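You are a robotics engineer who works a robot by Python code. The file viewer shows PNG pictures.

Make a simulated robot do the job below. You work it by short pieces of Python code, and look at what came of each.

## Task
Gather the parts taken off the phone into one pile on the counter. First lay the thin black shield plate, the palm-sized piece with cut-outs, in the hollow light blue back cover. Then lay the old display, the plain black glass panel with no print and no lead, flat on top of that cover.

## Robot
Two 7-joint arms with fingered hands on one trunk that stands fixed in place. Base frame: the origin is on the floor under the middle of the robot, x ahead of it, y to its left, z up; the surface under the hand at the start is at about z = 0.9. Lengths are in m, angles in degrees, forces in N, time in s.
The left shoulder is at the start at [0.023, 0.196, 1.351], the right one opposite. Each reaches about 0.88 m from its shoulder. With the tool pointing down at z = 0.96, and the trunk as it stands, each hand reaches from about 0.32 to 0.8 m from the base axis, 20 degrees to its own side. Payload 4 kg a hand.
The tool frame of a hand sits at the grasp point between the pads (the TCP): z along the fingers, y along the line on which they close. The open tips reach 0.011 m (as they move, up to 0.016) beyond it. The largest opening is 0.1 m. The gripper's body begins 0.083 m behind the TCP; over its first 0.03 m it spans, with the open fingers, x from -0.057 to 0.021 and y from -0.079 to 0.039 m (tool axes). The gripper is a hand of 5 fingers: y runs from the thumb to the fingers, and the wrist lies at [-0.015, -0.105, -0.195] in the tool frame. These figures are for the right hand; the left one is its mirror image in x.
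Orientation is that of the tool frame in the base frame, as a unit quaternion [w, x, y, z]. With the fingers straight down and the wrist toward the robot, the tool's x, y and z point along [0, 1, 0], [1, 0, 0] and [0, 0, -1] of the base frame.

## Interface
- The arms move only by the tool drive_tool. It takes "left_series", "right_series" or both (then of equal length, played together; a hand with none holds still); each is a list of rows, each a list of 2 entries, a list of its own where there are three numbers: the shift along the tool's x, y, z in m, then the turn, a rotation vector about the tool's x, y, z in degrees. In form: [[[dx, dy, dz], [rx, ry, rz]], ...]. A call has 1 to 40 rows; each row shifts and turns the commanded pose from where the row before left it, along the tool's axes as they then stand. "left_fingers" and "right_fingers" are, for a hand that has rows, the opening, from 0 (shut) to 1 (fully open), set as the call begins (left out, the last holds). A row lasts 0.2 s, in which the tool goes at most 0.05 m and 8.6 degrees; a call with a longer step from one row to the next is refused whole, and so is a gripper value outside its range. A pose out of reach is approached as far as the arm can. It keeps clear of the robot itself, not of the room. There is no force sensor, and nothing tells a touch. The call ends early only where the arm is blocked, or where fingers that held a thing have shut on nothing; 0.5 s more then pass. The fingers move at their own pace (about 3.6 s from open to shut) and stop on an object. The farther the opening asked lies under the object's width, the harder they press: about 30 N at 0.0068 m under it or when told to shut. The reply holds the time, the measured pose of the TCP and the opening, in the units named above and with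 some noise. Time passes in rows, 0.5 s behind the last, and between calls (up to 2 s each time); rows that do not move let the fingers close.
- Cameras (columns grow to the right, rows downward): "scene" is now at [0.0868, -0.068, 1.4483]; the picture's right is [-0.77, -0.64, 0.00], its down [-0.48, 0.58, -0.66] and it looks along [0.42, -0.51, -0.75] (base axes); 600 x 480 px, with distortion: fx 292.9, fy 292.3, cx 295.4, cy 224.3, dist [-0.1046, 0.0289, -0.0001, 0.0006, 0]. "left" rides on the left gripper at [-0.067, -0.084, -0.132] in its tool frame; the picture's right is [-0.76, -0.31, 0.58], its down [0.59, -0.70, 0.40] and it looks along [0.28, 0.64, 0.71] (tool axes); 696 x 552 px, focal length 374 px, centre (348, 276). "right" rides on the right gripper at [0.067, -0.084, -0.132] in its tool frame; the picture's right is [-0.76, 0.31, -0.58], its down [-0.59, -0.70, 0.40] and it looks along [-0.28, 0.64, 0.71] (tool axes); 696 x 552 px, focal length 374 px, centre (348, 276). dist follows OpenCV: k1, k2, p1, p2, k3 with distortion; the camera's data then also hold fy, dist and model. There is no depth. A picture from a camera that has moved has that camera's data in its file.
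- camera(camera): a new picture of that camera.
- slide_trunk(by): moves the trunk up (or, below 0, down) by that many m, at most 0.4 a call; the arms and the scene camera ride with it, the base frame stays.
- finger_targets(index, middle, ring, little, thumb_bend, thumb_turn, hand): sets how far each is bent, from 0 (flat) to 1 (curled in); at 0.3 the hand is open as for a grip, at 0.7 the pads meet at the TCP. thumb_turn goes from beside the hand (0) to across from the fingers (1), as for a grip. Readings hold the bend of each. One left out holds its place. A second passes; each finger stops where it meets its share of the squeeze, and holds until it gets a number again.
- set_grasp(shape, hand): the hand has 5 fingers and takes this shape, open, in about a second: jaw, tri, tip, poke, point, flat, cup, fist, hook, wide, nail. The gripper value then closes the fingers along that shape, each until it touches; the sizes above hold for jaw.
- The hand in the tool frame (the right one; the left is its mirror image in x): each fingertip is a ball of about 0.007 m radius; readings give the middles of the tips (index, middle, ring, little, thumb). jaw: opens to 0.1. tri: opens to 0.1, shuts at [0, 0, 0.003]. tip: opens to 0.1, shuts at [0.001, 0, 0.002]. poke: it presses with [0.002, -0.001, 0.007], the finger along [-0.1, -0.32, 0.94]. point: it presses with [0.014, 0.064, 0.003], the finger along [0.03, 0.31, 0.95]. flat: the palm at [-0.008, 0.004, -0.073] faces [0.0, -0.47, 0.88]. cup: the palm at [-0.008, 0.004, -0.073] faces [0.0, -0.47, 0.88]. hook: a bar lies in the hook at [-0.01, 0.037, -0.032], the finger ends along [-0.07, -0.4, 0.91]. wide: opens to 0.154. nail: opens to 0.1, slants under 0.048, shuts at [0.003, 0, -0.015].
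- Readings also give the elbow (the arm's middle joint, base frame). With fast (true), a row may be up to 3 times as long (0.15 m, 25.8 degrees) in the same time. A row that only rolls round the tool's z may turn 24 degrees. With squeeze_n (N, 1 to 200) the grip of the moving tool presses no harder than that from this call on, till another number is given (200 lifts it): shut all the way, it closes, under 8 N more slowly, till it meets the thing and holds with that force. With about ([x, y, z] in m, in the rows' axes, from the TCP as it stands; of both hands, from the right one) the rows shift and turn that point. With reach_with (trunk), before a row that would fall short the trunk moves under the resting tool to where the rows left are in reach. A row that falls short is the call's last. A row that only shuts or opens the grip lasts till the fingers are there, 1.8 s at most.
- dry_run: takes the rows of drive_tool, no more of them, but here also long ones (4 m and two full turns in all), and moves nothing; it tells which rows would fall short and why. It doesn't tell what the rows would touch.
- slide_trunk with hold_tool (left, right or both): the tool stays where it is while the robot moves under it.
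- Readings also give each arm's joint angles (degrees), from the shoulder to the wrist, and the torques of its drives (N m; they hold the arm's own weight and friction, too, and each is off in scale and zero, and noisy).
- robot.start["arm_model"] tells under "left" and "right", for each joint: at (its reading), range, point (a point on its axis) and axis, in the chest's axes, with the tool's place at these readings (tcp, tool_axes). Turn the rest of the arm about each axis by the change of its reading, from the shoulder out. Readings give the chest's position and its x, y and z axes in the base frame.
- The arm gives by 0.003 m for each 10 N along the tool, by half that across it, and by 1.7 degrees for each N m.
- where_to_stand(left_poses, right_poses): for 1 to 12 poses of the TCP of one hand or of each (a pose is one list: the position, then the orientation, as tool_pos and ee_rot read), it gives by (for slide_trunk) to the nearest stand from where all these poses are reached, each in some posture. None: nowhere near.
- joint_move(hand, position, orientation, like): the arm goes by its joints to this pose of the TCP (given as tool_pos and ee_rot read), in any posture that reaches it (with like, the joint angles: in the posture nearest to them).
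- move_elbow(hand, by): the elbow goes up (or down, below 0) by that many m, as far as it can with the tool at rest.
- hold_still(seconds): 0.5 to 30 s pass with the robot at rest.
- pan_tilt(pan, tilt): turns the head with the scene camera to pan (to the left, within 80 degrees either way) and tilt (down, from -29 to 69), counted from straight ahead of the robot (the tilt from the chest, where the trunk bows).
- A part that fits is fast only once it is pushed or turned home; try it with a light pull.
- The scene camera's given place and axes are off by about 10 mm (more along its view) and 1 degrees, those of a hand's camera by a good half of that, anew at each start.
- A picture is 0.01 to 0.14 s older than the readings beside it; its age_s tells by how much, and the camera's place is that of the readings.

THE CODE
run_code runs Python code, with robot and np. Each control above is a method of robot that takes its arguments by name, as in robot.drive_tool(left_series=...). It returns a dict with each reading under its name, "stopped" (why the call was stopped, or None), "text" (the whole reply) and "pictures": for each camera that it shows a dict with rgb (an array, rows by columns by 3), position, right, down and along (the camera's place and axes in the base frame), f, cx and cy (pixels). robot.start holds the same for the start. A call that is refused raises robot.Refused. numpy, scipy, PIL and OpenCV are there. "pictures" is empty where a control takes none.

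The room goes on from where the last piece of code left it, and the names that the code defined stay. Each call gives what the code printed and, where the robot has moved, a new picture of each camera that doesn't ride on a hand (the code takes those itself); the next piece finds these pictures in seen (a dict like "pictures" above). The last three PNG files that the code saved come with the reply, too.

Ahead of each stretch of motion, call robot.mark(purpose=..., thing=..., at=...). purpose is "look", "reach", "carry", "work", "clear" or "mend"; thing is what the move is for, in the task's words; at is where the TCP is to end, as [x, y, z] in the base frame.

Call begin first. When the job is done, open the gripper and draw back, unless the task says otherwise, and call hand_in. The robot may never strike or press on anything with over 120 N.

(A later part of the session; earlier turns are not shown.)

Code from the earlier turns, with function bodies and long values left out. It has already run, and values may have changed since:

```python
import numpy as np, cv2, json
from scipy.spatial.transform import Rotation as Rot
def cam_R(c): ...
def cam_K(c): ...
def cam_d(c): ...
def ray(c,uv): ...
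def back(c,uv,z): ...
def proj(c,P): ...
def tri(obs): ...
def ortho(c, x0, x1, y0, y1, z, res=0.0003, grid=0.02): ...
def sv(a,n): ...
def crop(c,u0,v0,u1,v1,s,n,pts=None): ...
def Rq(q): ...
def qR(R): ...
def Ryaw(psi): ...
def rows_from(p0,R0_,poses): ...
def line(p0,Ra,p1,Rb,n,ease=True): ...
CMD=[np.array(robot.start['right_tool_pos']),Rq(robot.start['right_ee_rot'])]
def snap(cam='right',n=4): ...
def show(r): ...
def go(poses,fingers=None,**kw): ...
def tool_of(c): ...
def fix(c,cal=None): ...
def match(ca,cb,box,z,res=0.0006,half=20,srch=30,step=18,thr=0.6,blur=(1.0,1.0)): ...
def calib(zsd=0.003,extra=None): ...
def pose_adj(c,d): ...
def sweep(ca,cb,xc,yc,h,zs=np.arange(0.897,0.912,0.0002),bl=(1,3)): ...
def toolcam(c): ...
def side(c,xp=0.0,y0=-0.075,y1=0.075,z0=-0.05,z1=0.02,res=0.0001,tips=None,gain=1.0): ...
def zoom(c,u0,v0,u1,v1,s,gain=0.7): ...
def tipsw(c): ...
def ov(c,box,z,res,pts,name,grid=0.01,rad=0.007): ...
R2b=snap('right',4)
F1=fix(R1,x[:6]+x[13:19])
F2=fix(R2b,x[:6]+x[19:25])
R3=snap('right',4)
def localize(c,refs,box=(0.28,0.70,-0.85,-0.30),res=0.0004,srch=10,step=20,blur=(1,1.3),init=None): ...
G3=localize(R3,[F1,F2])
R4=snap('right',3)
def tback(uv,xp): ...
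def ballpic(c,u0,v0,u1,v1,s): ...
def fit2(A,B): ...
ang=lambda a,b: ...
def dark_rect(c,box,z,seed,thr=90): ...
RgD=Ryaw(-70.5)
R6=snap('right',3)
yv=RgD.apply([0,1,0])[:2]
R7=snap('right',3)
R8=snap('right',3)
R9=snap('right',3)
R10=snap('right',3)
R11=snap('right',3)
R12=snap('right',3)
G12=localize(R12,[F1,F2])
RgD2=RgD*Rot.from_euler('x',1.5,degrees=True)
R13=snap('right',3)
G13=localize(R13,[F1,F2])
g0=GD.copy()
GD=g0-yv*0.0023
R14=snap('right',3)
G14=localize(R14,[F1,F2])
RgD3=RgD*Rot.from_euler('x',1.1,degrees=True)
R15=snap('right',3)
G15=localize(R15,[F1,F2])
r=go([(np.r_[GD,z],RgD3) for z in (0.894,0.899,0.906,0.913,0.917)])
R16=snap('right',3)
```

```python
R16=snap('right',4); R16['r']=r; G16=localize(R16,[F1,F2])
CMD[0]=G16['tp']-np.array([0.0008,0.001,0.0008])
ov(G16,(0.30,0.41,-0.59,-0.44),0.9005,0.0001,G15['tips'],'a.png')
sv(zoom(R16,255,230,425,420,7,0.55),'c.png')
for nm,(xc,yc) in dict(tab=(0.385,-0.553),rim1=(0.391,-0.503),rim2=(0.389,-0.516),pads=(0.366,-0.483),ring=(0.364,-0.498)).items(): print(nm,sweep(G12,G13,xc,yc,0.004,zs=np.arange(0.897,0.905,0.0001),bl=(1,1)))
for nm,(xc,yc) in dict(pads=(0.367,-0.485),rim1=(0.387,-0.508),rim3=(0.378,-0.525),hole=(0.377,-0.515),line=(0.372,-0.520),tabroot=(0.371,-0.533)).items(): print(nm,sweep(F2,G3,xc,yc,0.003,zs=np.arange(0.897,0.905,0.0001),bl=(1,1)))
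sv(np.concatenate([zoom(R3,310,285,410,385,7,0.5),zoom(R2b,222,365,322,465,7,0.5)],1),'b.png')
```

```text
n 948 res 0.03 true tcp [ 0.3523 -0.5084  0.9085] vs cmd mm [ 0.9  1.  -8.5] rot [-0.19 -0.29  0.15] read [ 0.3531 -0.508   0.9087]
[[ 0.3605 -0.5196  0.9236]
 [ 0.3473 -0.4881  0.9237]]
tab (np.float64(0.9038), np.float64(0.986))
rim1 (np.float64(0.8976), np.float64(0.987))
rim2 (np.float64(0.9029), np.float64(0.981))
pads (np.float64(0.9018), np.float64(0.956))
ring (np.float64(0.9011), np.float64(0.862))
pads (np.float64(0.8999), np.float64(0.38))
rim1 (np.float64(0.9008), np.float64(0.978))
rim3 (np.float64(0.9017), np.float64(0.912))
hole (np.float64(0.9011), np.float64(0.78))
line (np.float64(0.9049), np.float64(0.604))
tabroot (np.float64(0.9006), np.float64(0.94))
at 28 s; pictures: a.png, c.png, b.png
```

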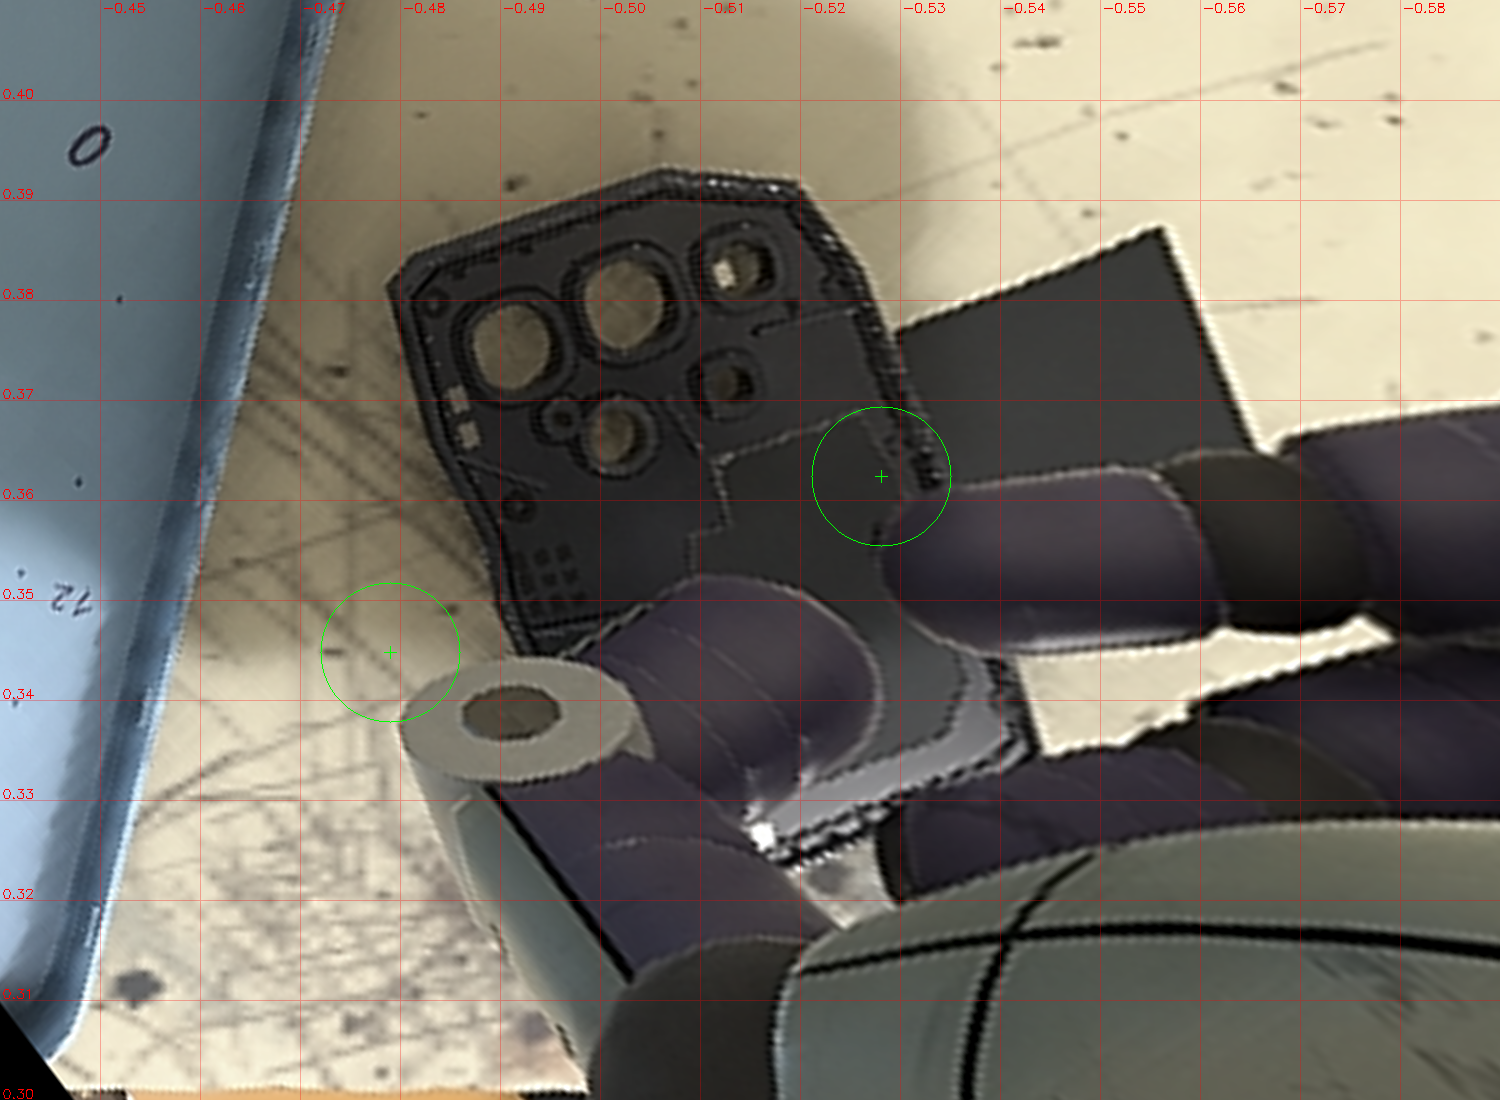

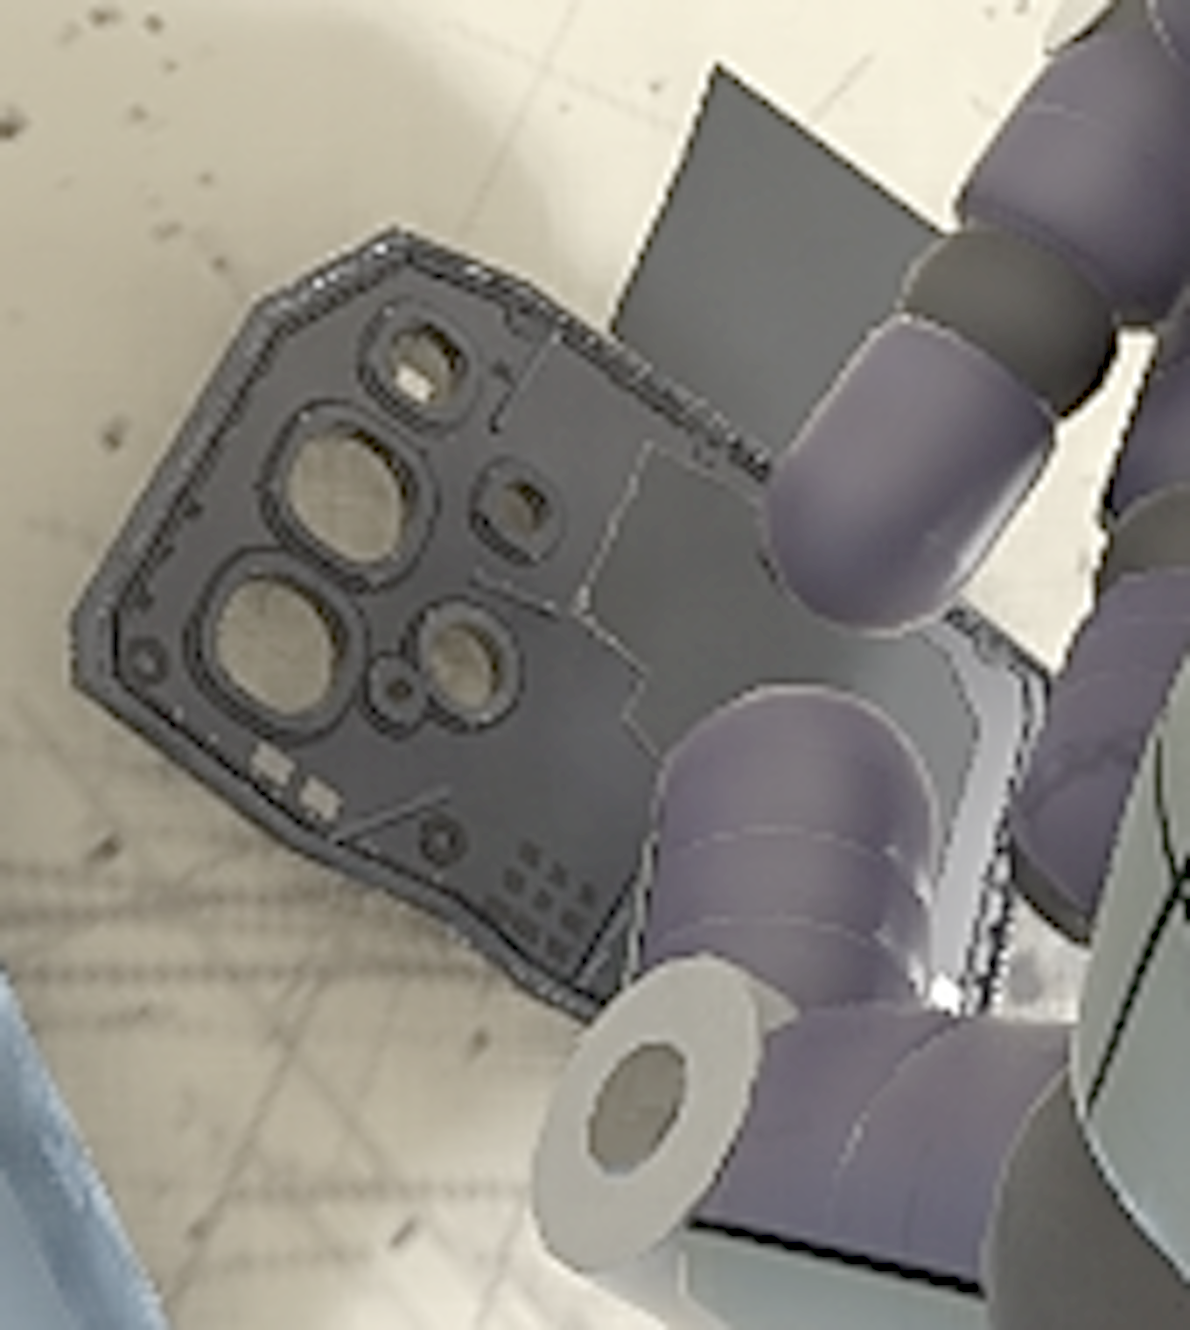

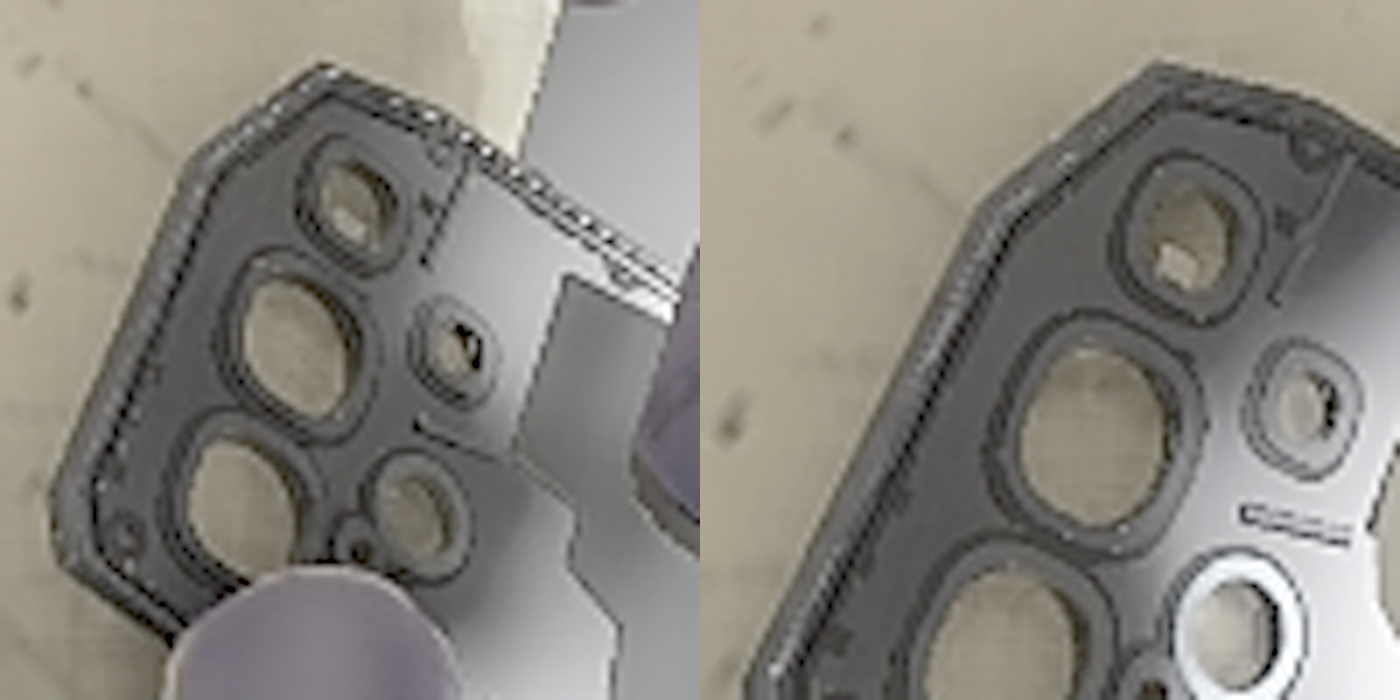

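```python
GB=np.array([0.3738,-0.5065]); RgB=Ryaw(-72)*Rot.from_euler('x',1.4,degrees=True)
robot.mark(purpose='mend',thing='shield plate',at=[GB[0],GB[1],0.893])
r=go(line(CMD[0],CMD[1],np.r_[GB,0.902],RgB,8),fingers=0.49)
R17=snap('right',1); R17=snap('right',4); R17['r']=r; G17=localize(R17,[F1,F2])
ov(G17,(0.30,0.41,-0.59,-0.44),0.9005,0.0001,G17['tips'],'a.png'); sv(ballpic(R17,255,235,445,490,4),'c.png')
```

```text
t 29.8 stopped None
 pos [0.3731, -0.5079, 0.902] cmd [ 0.3738 -0.5065  0.902 ] rot err [-0.29 -0.41 -0.05]
  right_finger_gap 0.0489
  right_bend [0.58, 0.91, 0.93, 0.96, 0.41, 1.0]
  right_fingertips [[0.0015, 0.0325, -0.0129], [-0.0082, -0.0105, -0.0322], [-0.0238, -0.0154, -0.0414], [-0.0331, -0.0157, -0.0485], [0.0011, -0.0302, -0.0119]]
  right_joint angles [26.1, 77.2, -60.8, 104.6, 30.8, -73.2, 116.5]
  right_joint torques [6.38, 19.07, 6.08, 1.03, -0.78, -0.38, 0.03]
  right_elbow [0.0783, -0.5234, 1.2664]
  chest position [0.0039, -0.0002, 1.3511]
n 889 res 0.03 true tcp [ 0.374  -0.5062  0.9021] vs cmd mm [0.2 0.3 0.1] rot [-0.35 -0.39  0.11] read [ 0.3745 -0.506   0.9012]
[[ 0.3856 -0.5368  0.9144]
 [ 0.3659 -0.4773  0.9145]]
at 30 s; pictures: scene, a.png, c.png
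```

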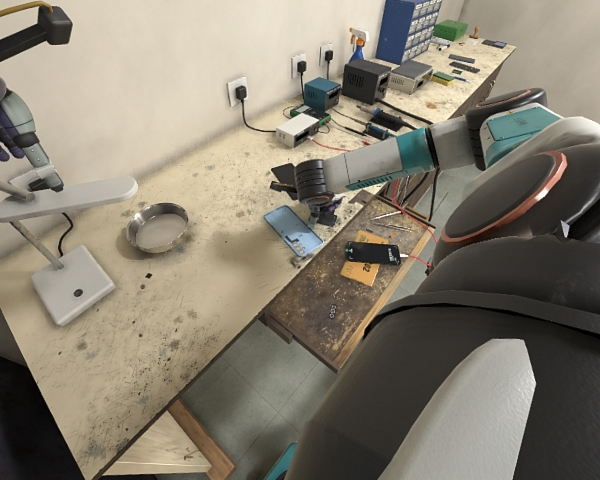

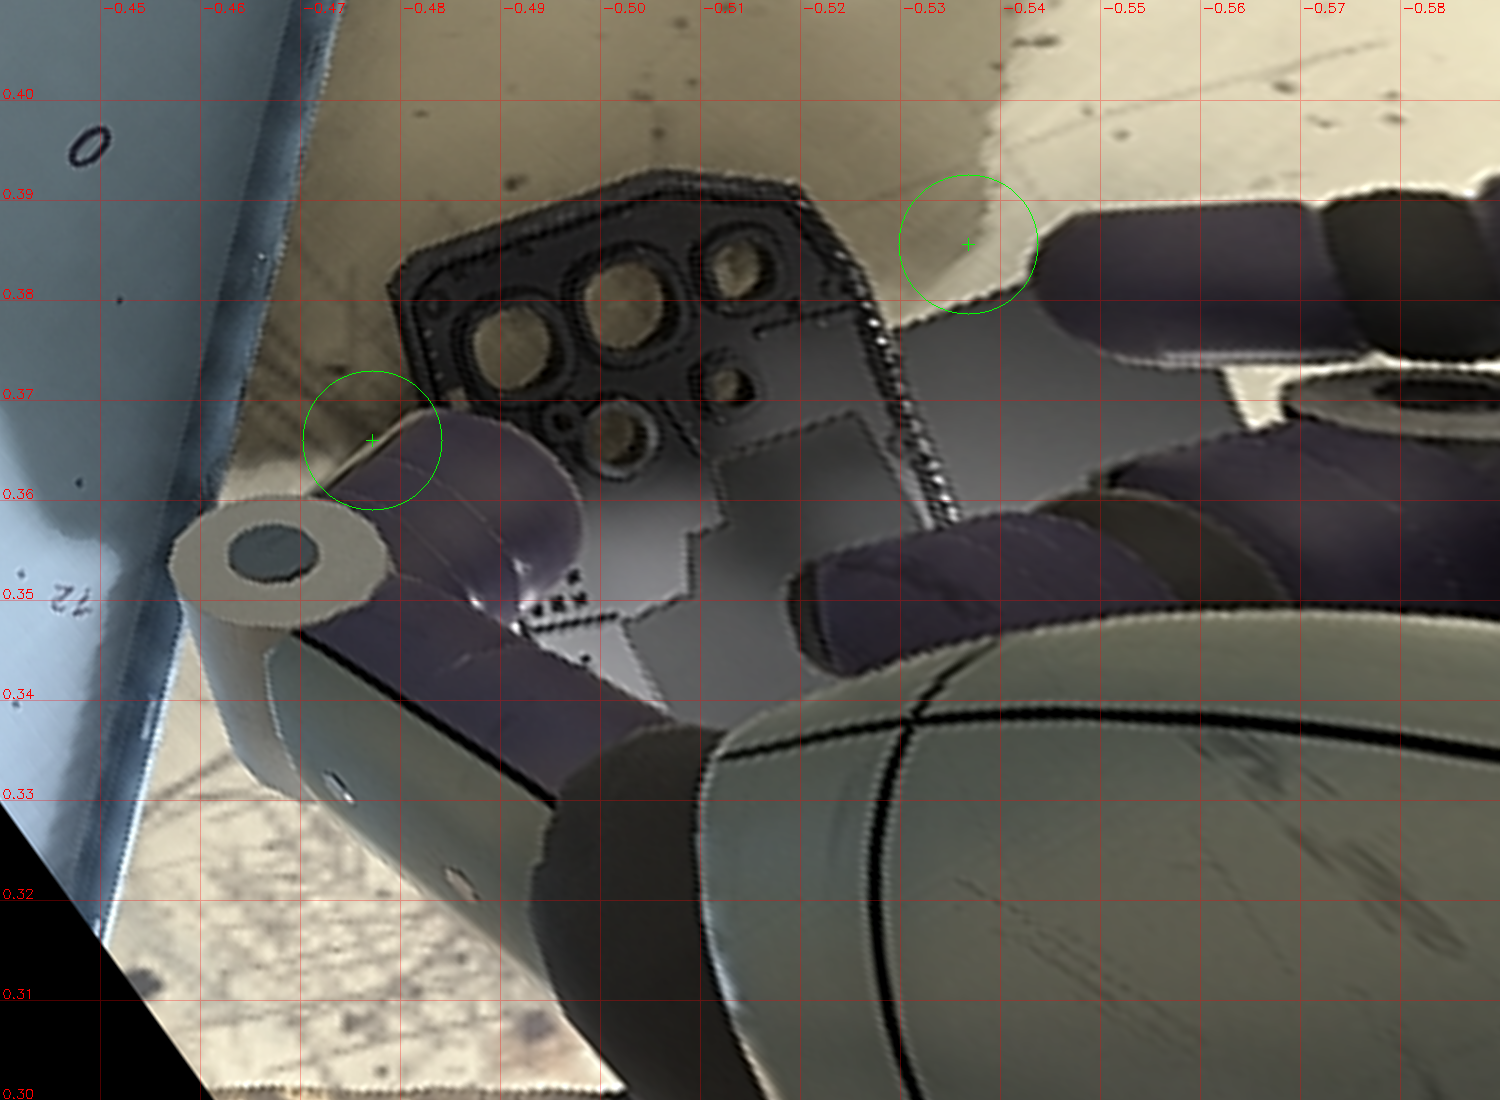

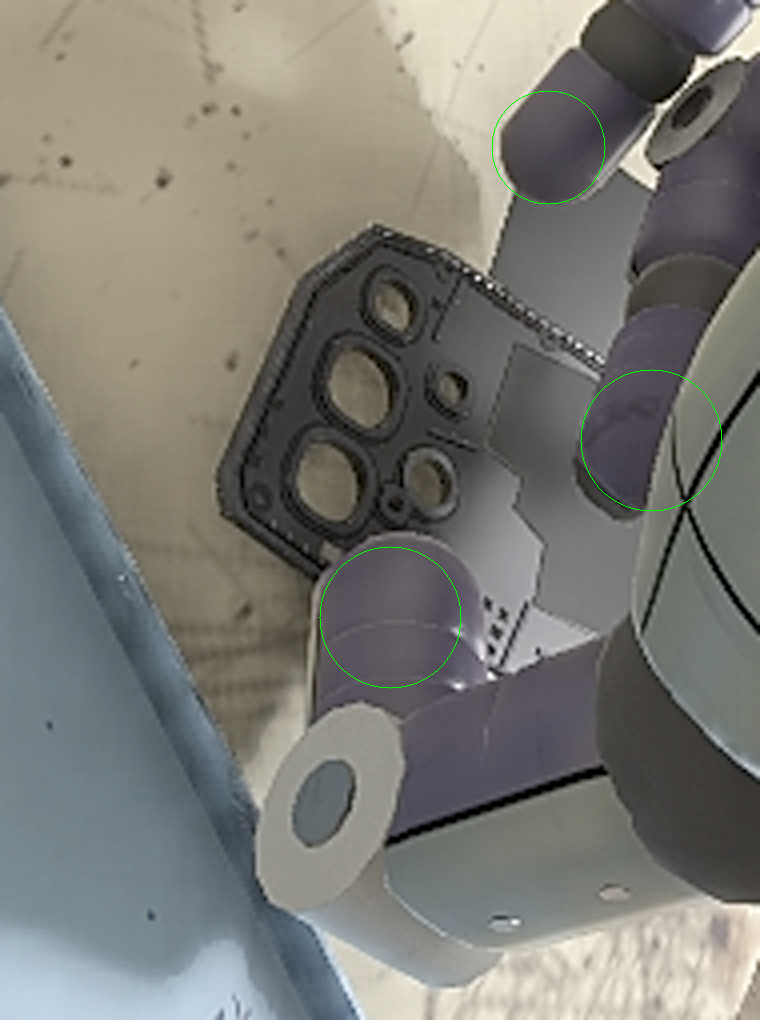

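```python
xv=Ryaw(-72).apply([1,0,0])[:2]; yv=Ryaw(-72).apply([0,1,0])[:2]
seq=[(-7,-1.5,0.9015,0.9),(-15,-2,0.8995,0.4),(-18,-2,0.8958,0.2),(-18,1,0.8955,0.2),(-18,6,0.8955,0.2),(-18,11,0.8955,0.2),(-18,13,0.8955,0.2),(-17,11.5,0.9005,0.5),(-10,9.5,0.902,1.0),(-3,9,0.902,1.4),(0,9,0.902,1.4)]
r=go([(np.r_[GB+xv*a*1e-3+yv*b*1e-3,z],Ryaw(-72)*Rot.from_euler('x',t,degrees=True)) for a,b,z,t in seq])
R18=snap('right',1); R18=snap('right',4); R18['r']=r; G18=localize(R18,[F1,F2])
def nailpts(G,yt,yi,xo=0.0013): return [G['tp']+G['tR'].apply([xo+dx,y,-0.003]) for y in (yt,yi) for dx in (-0.005,0,0.005)]
ov(G18,(0.30,0.41,-0.59,-0.44),0.9005,0.0001,nailpts(G18,-0.0241,0.030),'a.png',rad=0)
```

```text
t 32.4 stopped None
 pos [0.3761, -0.515, 0.9024] cmd [ 0.3766 -0.5151  0.902 ] rot err [-0.27 -0.52  0.06]
  right_finger_gap 0.0494
  right_bend [0.58, 0.91, 0.93, 0.96, 0.4, 1.0]
  right_fingertips [[0.0017, 0.0315, -0.0132], [-0.0082, -0.0105, -0.0322], [-0.0238, -0.0154, -0.0414], [-0.0331, -0.0157, -0.0485], [0.0006, -0.0318, -0.012]]
  right_joint angles [25.8, 77.3, -60.1, 103.1, 31.3, -72.2, 115.3]
  right_joint torques [6.31, 19.24, 6.19, 1.32, -0.76, -0.33, 0.05]
  right_elbow [0.0795, -0.5252, 1.2662]
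  chest position [0.0038, -0.0002, 1.3511]
n 876 res 0.03 true tcp [ 0.3766 -0.5145  0.902 ] vs cmd mm [-0.   0.5  0. ] rot [-0.31 -0.48  0.19] read [ 0.3758 -0.5148  0.9027]
[[ 0.388  -0.5442  0.9146]
 [ 0.3676 -0.4843  0.9146]]
at 32 s; pictures: scene, a.png
```

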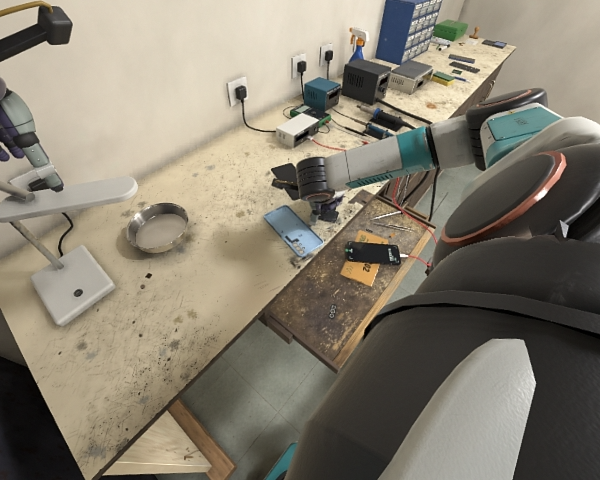

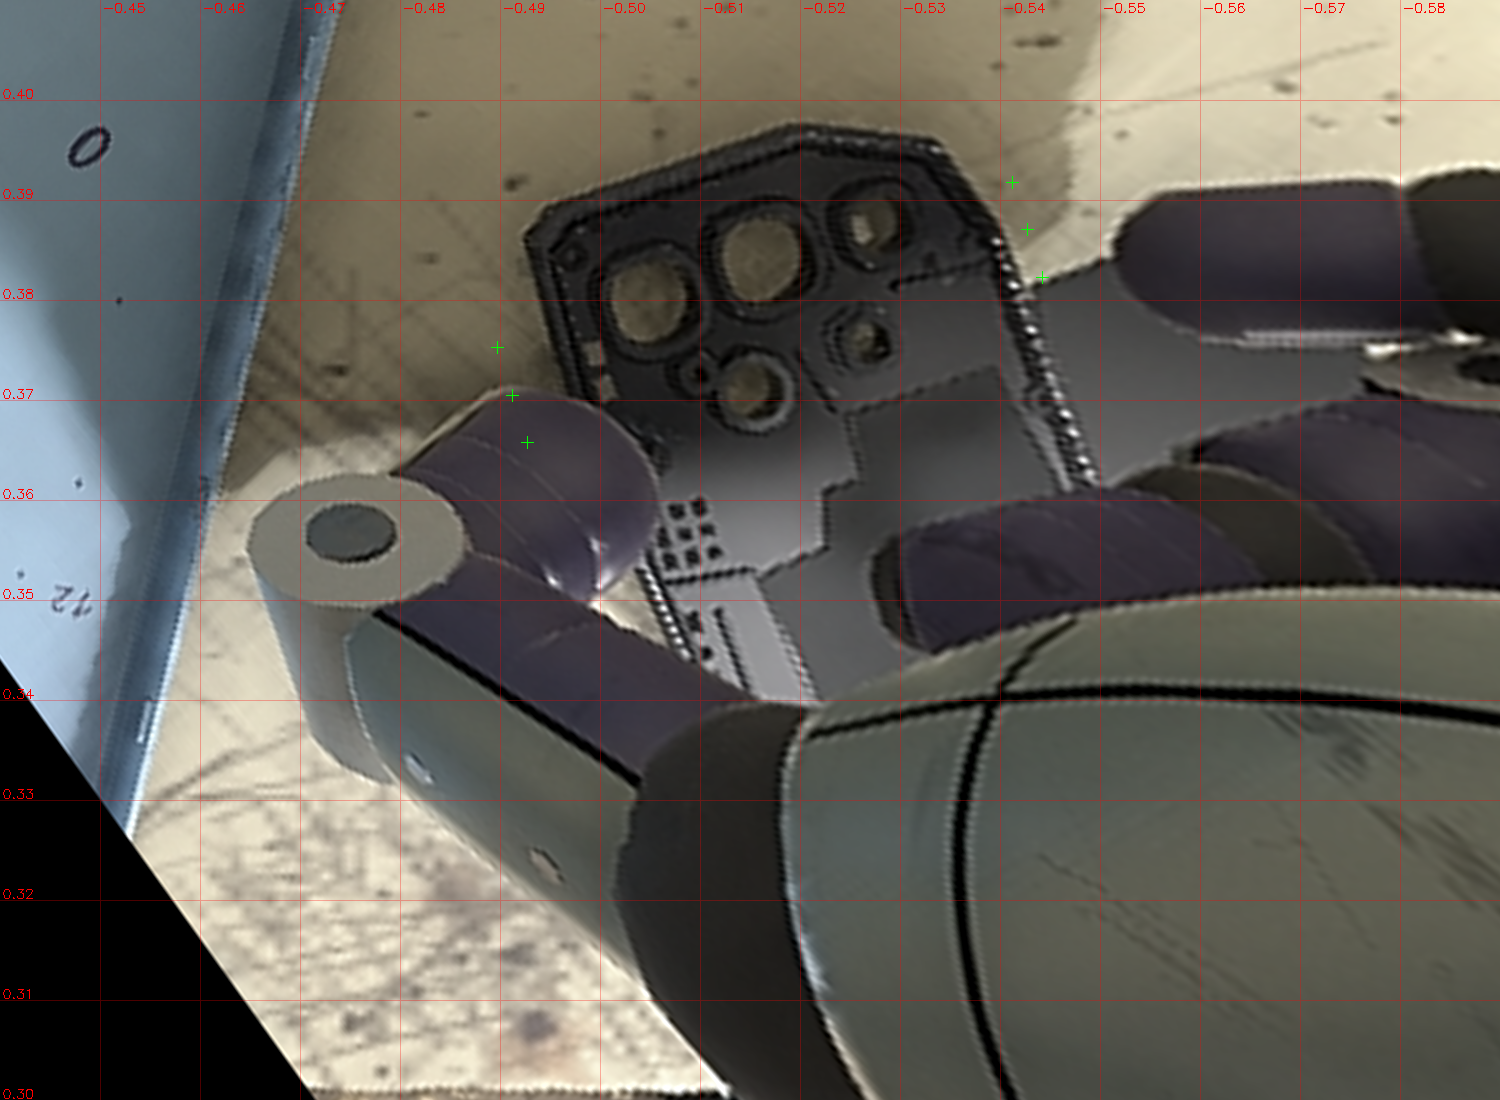

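```python
GB=CMD[0][:2]+xv*0.0009+yv*0.0006
r=go([(np.r_[GB,0.9012],RgB),(np.r_[GB,0.8985],RgB),(np.r_[GB,0.896],RgB)],fingers=0.53)
R19=snap('right',1); R19=snap('right',4); R19['r']=r; G19=localize(R19,[F1,F2])
ov(G19,(0.30,0.41,-0.59,-0.44),0.9005,0.0001,G19['tips'],'a.png'); sv(np.concatenate([ballpic(c,275,235,445,490,4) for c in (R18,R19)],1),'c.png')
```

```text
t 33.4 stopped None
 pos [0.3788, -0.5163, 0.8978] cmd [ 0.3776 -0.5154  0.896 ] rot err [-0.55 -0.21  0.06]
  right_finger_gap 0.0527
  right_bend [0.55, 0.91, 0.93, 0.96, 0.38, 1.0]
  right_fingertips [[-0.0004, 0.0332, -0.0113], [-0.0082, -0.0105, -0.0322], [-0.0238, -0.0154, -0.0414], [-0.0331, -0.0157, -0.0485], [0.0012, -0.0352, -0.011]]
  right_joint angles [25.7, 76.6, -60.2, 102.5, 30.6, -72.0, 115.5]
  right_joint torques [5.06, 17.18, 4.88, 1.16, -0.17, -0.11, -0.02]
  right_elbow [0.0822, -0.5248, 1.2631]
  chest position [0.0036, 0.0001, 1.3512]
n 855 res 0.03 true tcp [ 0.3781 -0.5148  0.8984] vs cmd mm [0.4 0.6 2.4] rot [-0.65 -0.35  0.2 ] read [ 0.3781 -0.5139  0.8987]
[[ 0.3879 -0.5466  0.9092]
 [ 0.3686 -0.481   0.9098]]
at 33 s; pictures: scene, a.png, c.png
```

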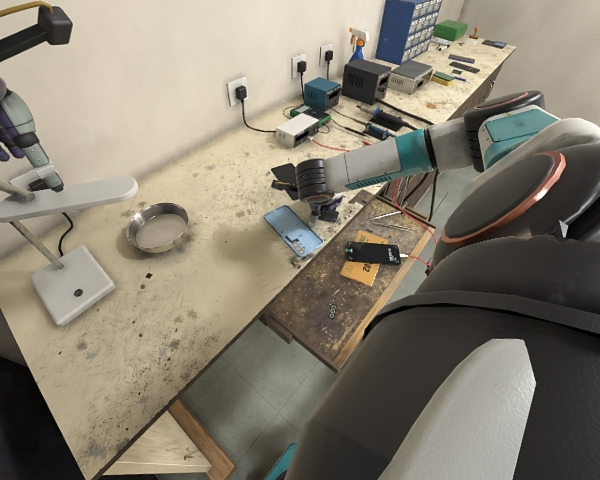

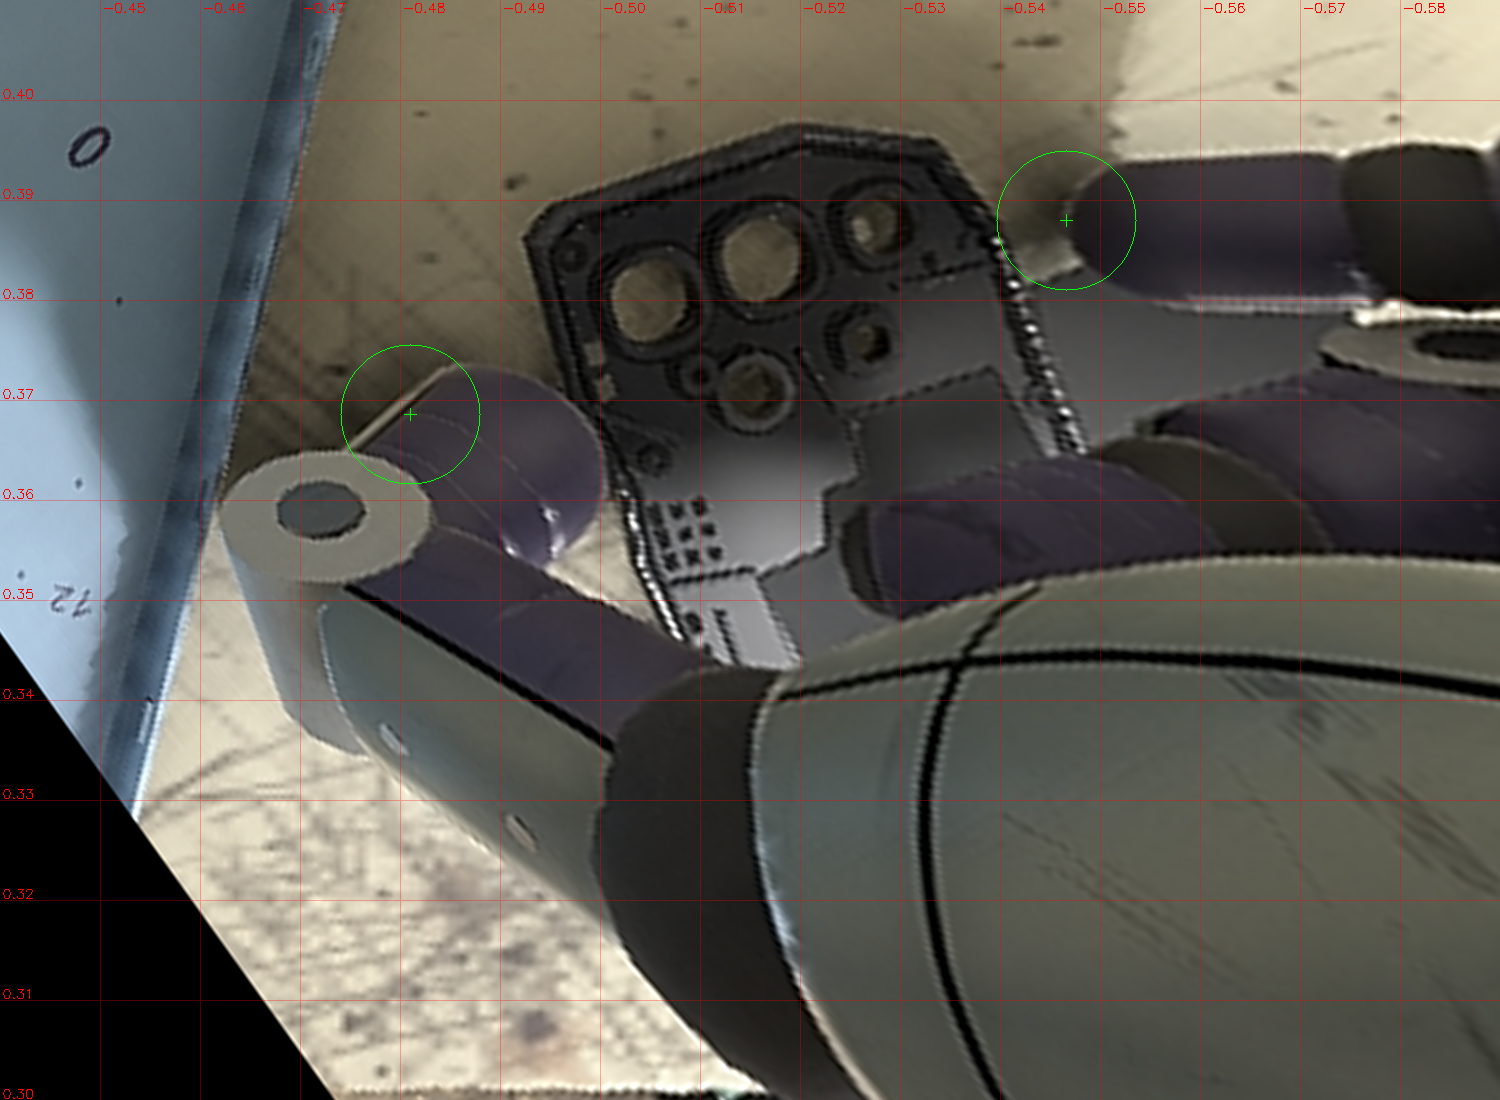

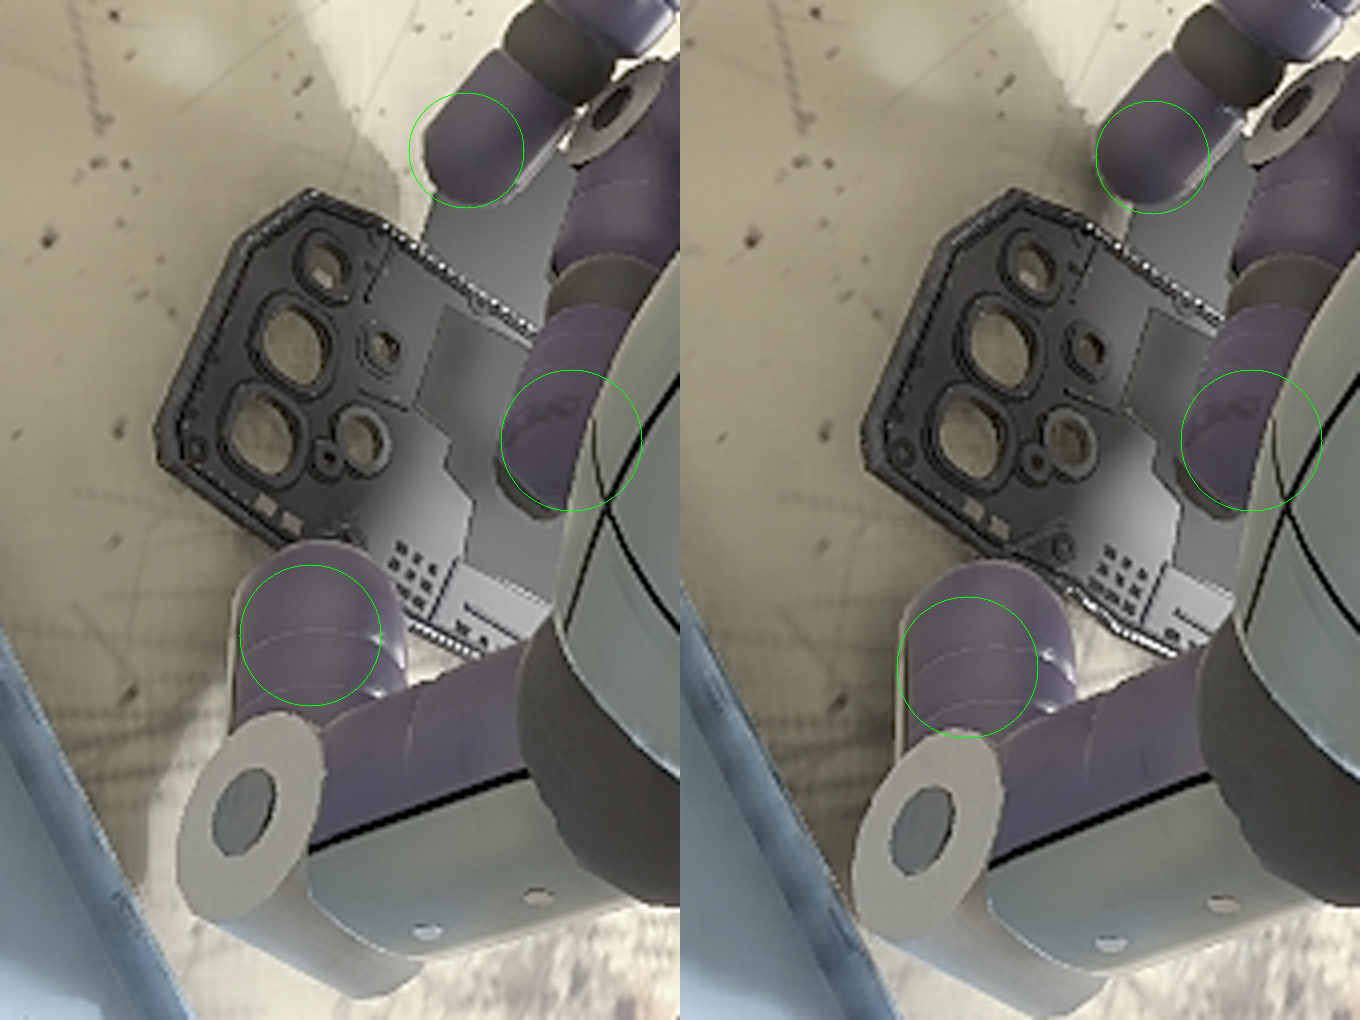

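```python
r=go([(np.r_[GB+yv*0.0008*min(1,(i+1)/4),z],RgB) for i,z in enumerate((0.8952,0.8942,0.8933,0.8927,0.8924,0.8923,0.8923,0.8923))],fingers=0.0,squeeze_n=4)
GB=CMD[0][:2].copy()
R20=snap('right',1); R20=snap('right',4); R20['r']=r; G20=localize(R20,[F1,F2])
ov(G20,(0.30,0.41,-0.59,-0.44),0.9005,0.0001,G20['tips'],'a.png'); sv(np.concatenate([ballpic(c,275,235,445,490,4) for c in (R19,R20)],1),'c.png')
```

```text
t 37.5 stopped None
 pos [0.3777, -0.5157, 0.8938] cmd [ 0.3779 -0.5161  0.8923] rot err [-0.41 -0.42  0.06]
  right_finger_gap 0.0
  right_bend [0.8, 0.98, 0.99, 1.0, 0.98, 1.0]
  right_fingertips [[0.005, 0.0038, -0.0175], [-0.0084, -0.0149, -0.0429], [-0.0235, -0.018, -0.0497], [-0.0319, -0.0162, -0.0567], [0.0025, -0.007, -0.0154]]
  right_joint angles [25.5, 76.2, -60.3, 101.6, 30.6, -71.4, 115.3]
  right_joint torques [6.07, 18.94, 5.83, 0.96, -0.63, -0.28, 0.0]
  right_elbow [0.0819, -0.5237, 1.2573]
  chest position [0.0038, -0.0001, 1.3511]
n 831 res 0.03 true tcp [ 0.378  -0.5154  0.8929] vs cmd mm [0.1 0.7 0.6] rot [-0.33 -0.44  0.15] read [ 0.3781 -0.5165  0.8933]
[[ 0.3842 -0.5177  0.9103]
 [ 0.3785 -0.5082  0.9084]]
at 38 s; pictures: scene, a.png, c.png
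```

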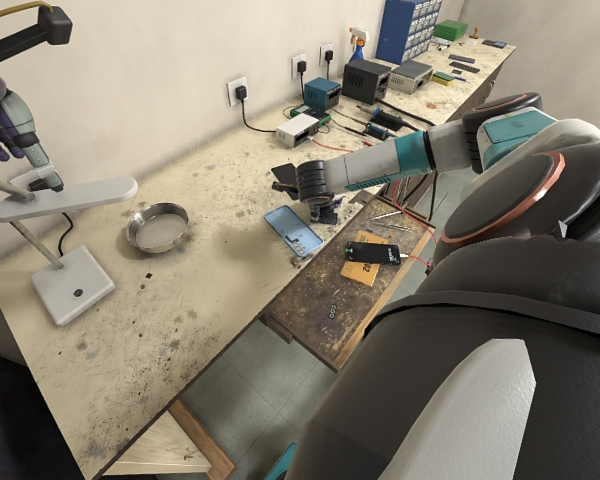

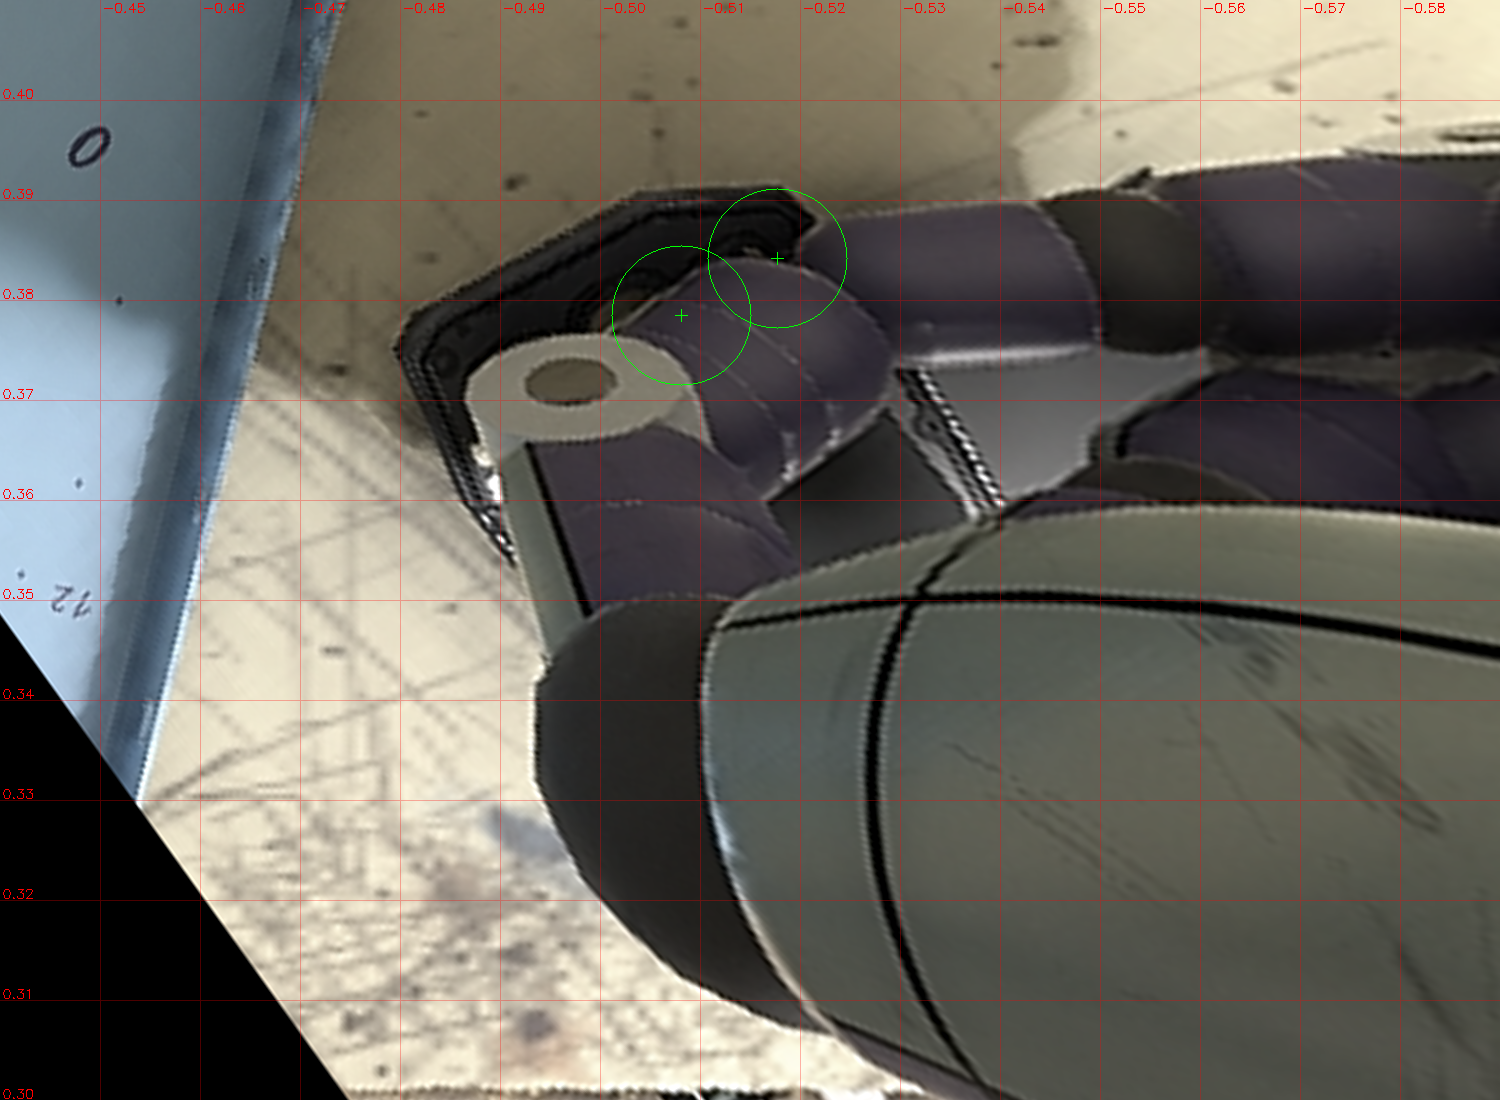

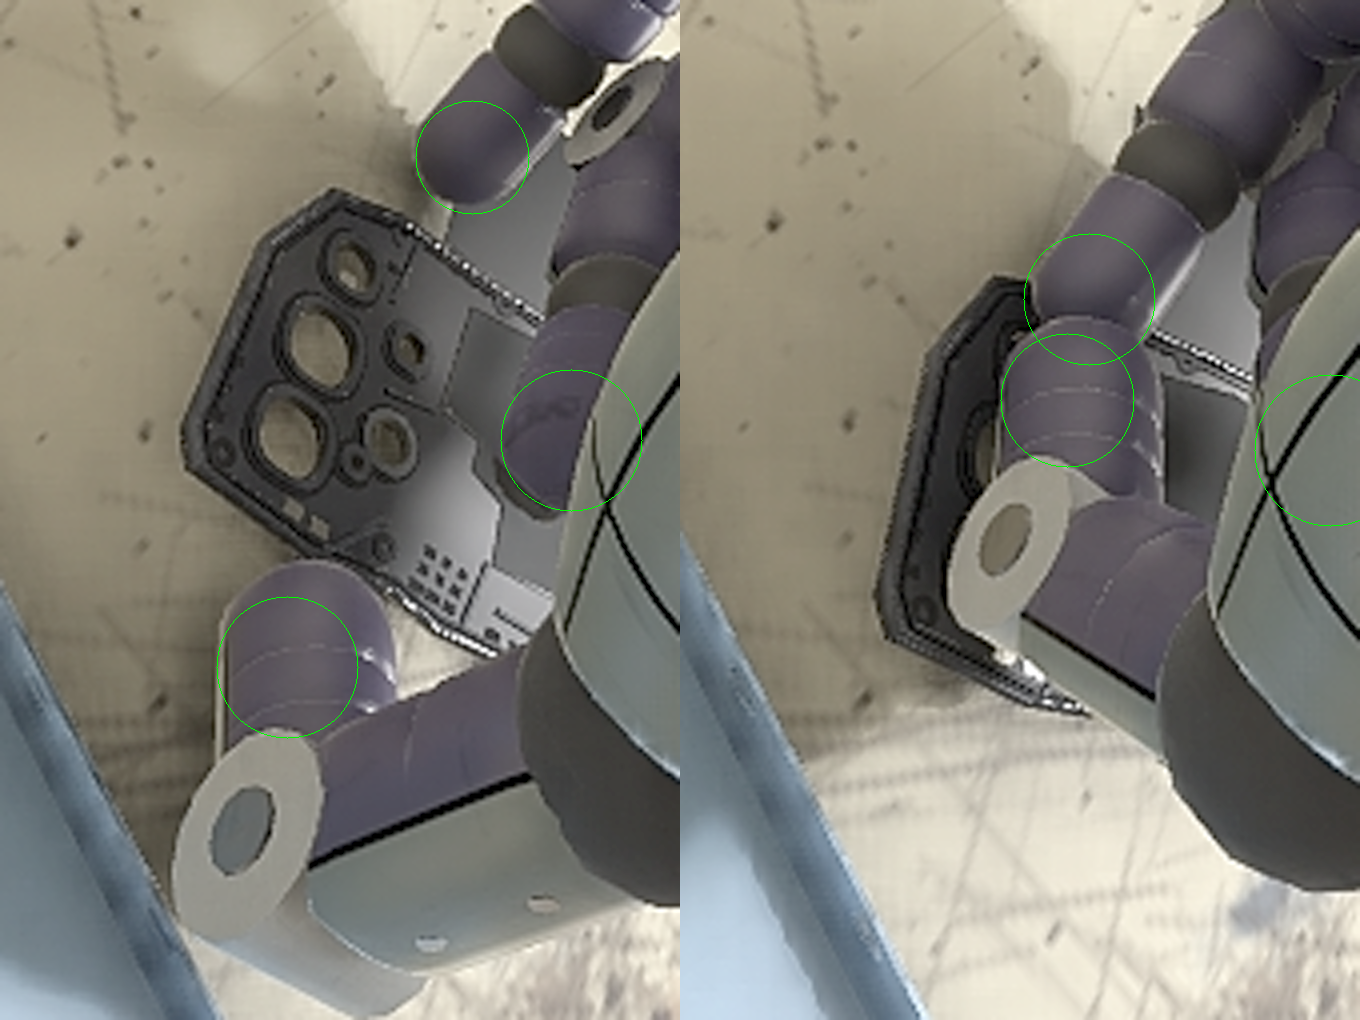

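```python
def shift(a,b,u,v,h=7):
    S=8
    def g(c,hh):
        x=c['rgb'][v-hh:v+hh+1,u-hh:u+hh+1].astype(np.float32); return cv2.resize(x,None,fx=S,fy=S,interpolation=cv2.INTER_CUBIC)
    m=cv2.matchTemplate(g(b,h+5),g(a,h),cv2.TM_CCOEFF_NORMED); _,mx,_,(i,j)=cv2.minMaxLoc(m); return (i/S-5,j/S-5,round(mx,2))
for nm,a,b,th,ix in [('R2-R3 free',R2b,R3,(335,432),(412,250)),('R3-R4',R3,R4,(335,432),(412,250)),('R7-R8',R7,R8,(330,437),(393,262)),('R11-R10',R11,R10,(337,420),(394,267)),('R12-R13',R12,R13,(335,436),(412,250)),('R17-R18 free',R17,R18,(335,436),(412,250)),('R14-R19',R14,R19,(335,441),(408,252))]:
    print(nm,'thumb',shift(a,b,*th,h=12),'index',shift(a,b,*ix,h=10))
sv(np.concatenate([zoom(c,370,225,440,305,5) for c in (R3,R4,R7,R8)],1),'a.png')
sv(np.concatenate([zoom(c,370,225,440,305,5) for c in (R13,R14,R18,R19)],1),'b.png')
# wrench from joint torques
AM=robot.start['arm_model']['right']
def jac(r):
    q=np.radians(np.array(r['right_joint angles'])-AM['at']); R=Rot.identity(); t=np.zeros(3); ax=[];pt=[]
    for i in range(7):
        a=R.apply(AM['axis'][i]); p=R.apply(AM['point'][i])+t; ax.append(a); pt.append(p); Q=Rot.from_rotvec(a*q[i]); R=Q*R; t=Q.apply(t-p)+p
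    tcp=R.apply(AM['tcp'])+t; T=R.apply(AM['tool_axes'])
    return np.array([np.r_[T@np.cross(a,tcp-p),T@a] for a,p in zip(ax,pt)])
sig=np.array([.25,.5,.15,.15,.05,.05,.03])
def cop(r,free):
    d=np.array(r['right_joint torques'])-np.mean([f['right_joint torques'] for f in free],0); J=-jac(r)[:,:4]/sig[:,None]
    w=np.linalg.lstsq(J,d/sig,rcond=None)[0]; sd=np.sqrt(np.diag(np.linalg.inv(J.T@J)))
    print('F',np.round(w[:3],1),'Mx',round(w[3],2),'sd',np.round(sd,2),'cop y mm',round(w[3]/w[2]*1e3))
for nm,c,fr in [('R4',R4,(R3,R17)),('R8',R8,(R6,R7,R12)),('R9',R9,(R6,R7,R12)),('R10',R10,(R6,R7,R12)),('R13',R13,(R7,R12,R16)),('R14',R14,(R7,R12,R16)),('R15',R15,(R7,R12,R16)),('R19',R19,(R17,R18))]:
    print(nm,end=' '); cop(c['r'],[f['r'] for f in fr])
```

```text
R2-R3 free thumb (0.0, 0.0, 0.94) index (0.125, 0.0, 0.98)
R3-R4 thumb (0.875, 0.25, 0.99) index (0.125, -0.125, 0.99)
R7-R8 thumb (-0.625, 4.25, 0.83) index (4.25, -5.0, 0.94)
R11-R10 thumb (1.875, 1.75, 0.94) index (1.0, -0.75, 0.96)
R12-R13 thumb (2.5, -5.0, 0.67) index (1.875, 0.0, 0.96)
R17-R18 free thumb (0.125, 2.25, 0.98) index (1.375, 0.25, 0.77)
R14-R19 thumb (0.0, 1.125, 0.99) index (-0.875, -0.375, 0.98)
R4 F [-0.4 -0.3 -4.1] Mx -0.23 sd [0.24 0.44 0.52 0.12] cop y mm 57
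R8 F [ 1.  0. -4.] Mx 0.22 sd [0.25 0.44 0.57 0.12] cop y mm -54
R9 F [-0.4 -1.9 -9.6] Mx 0.74 sd [0.25 0.45 0.57 0.12] cop y mm -76
R10 F [ -1.4  -3.  -19.7] Mx 0.45 sd [0.25 0.44 0.57 0.12] cop y mm -23
R13 F [-0.1  0.1 -3.5] Mx 0.12 sd [0.25 0.45 0.58 0.12] cop y mm -34
R14 F [-0.1 -0.1 -5. ] Mx 0.22 sd [0.25 0.45 0.58 0.12] cop y mm -45
R15 F [ 0.1  0.2 -7.8] Mx 0.13 sd [0.25 0.44 0.57 0.12] cop y mm -16
R19 F [ 0.   0.1 -3.8] Mx -0.28 sd [0.24 0.44 0.53 0.11] cop y mm 73
at 38 s; pictures: a.png, b.png
```

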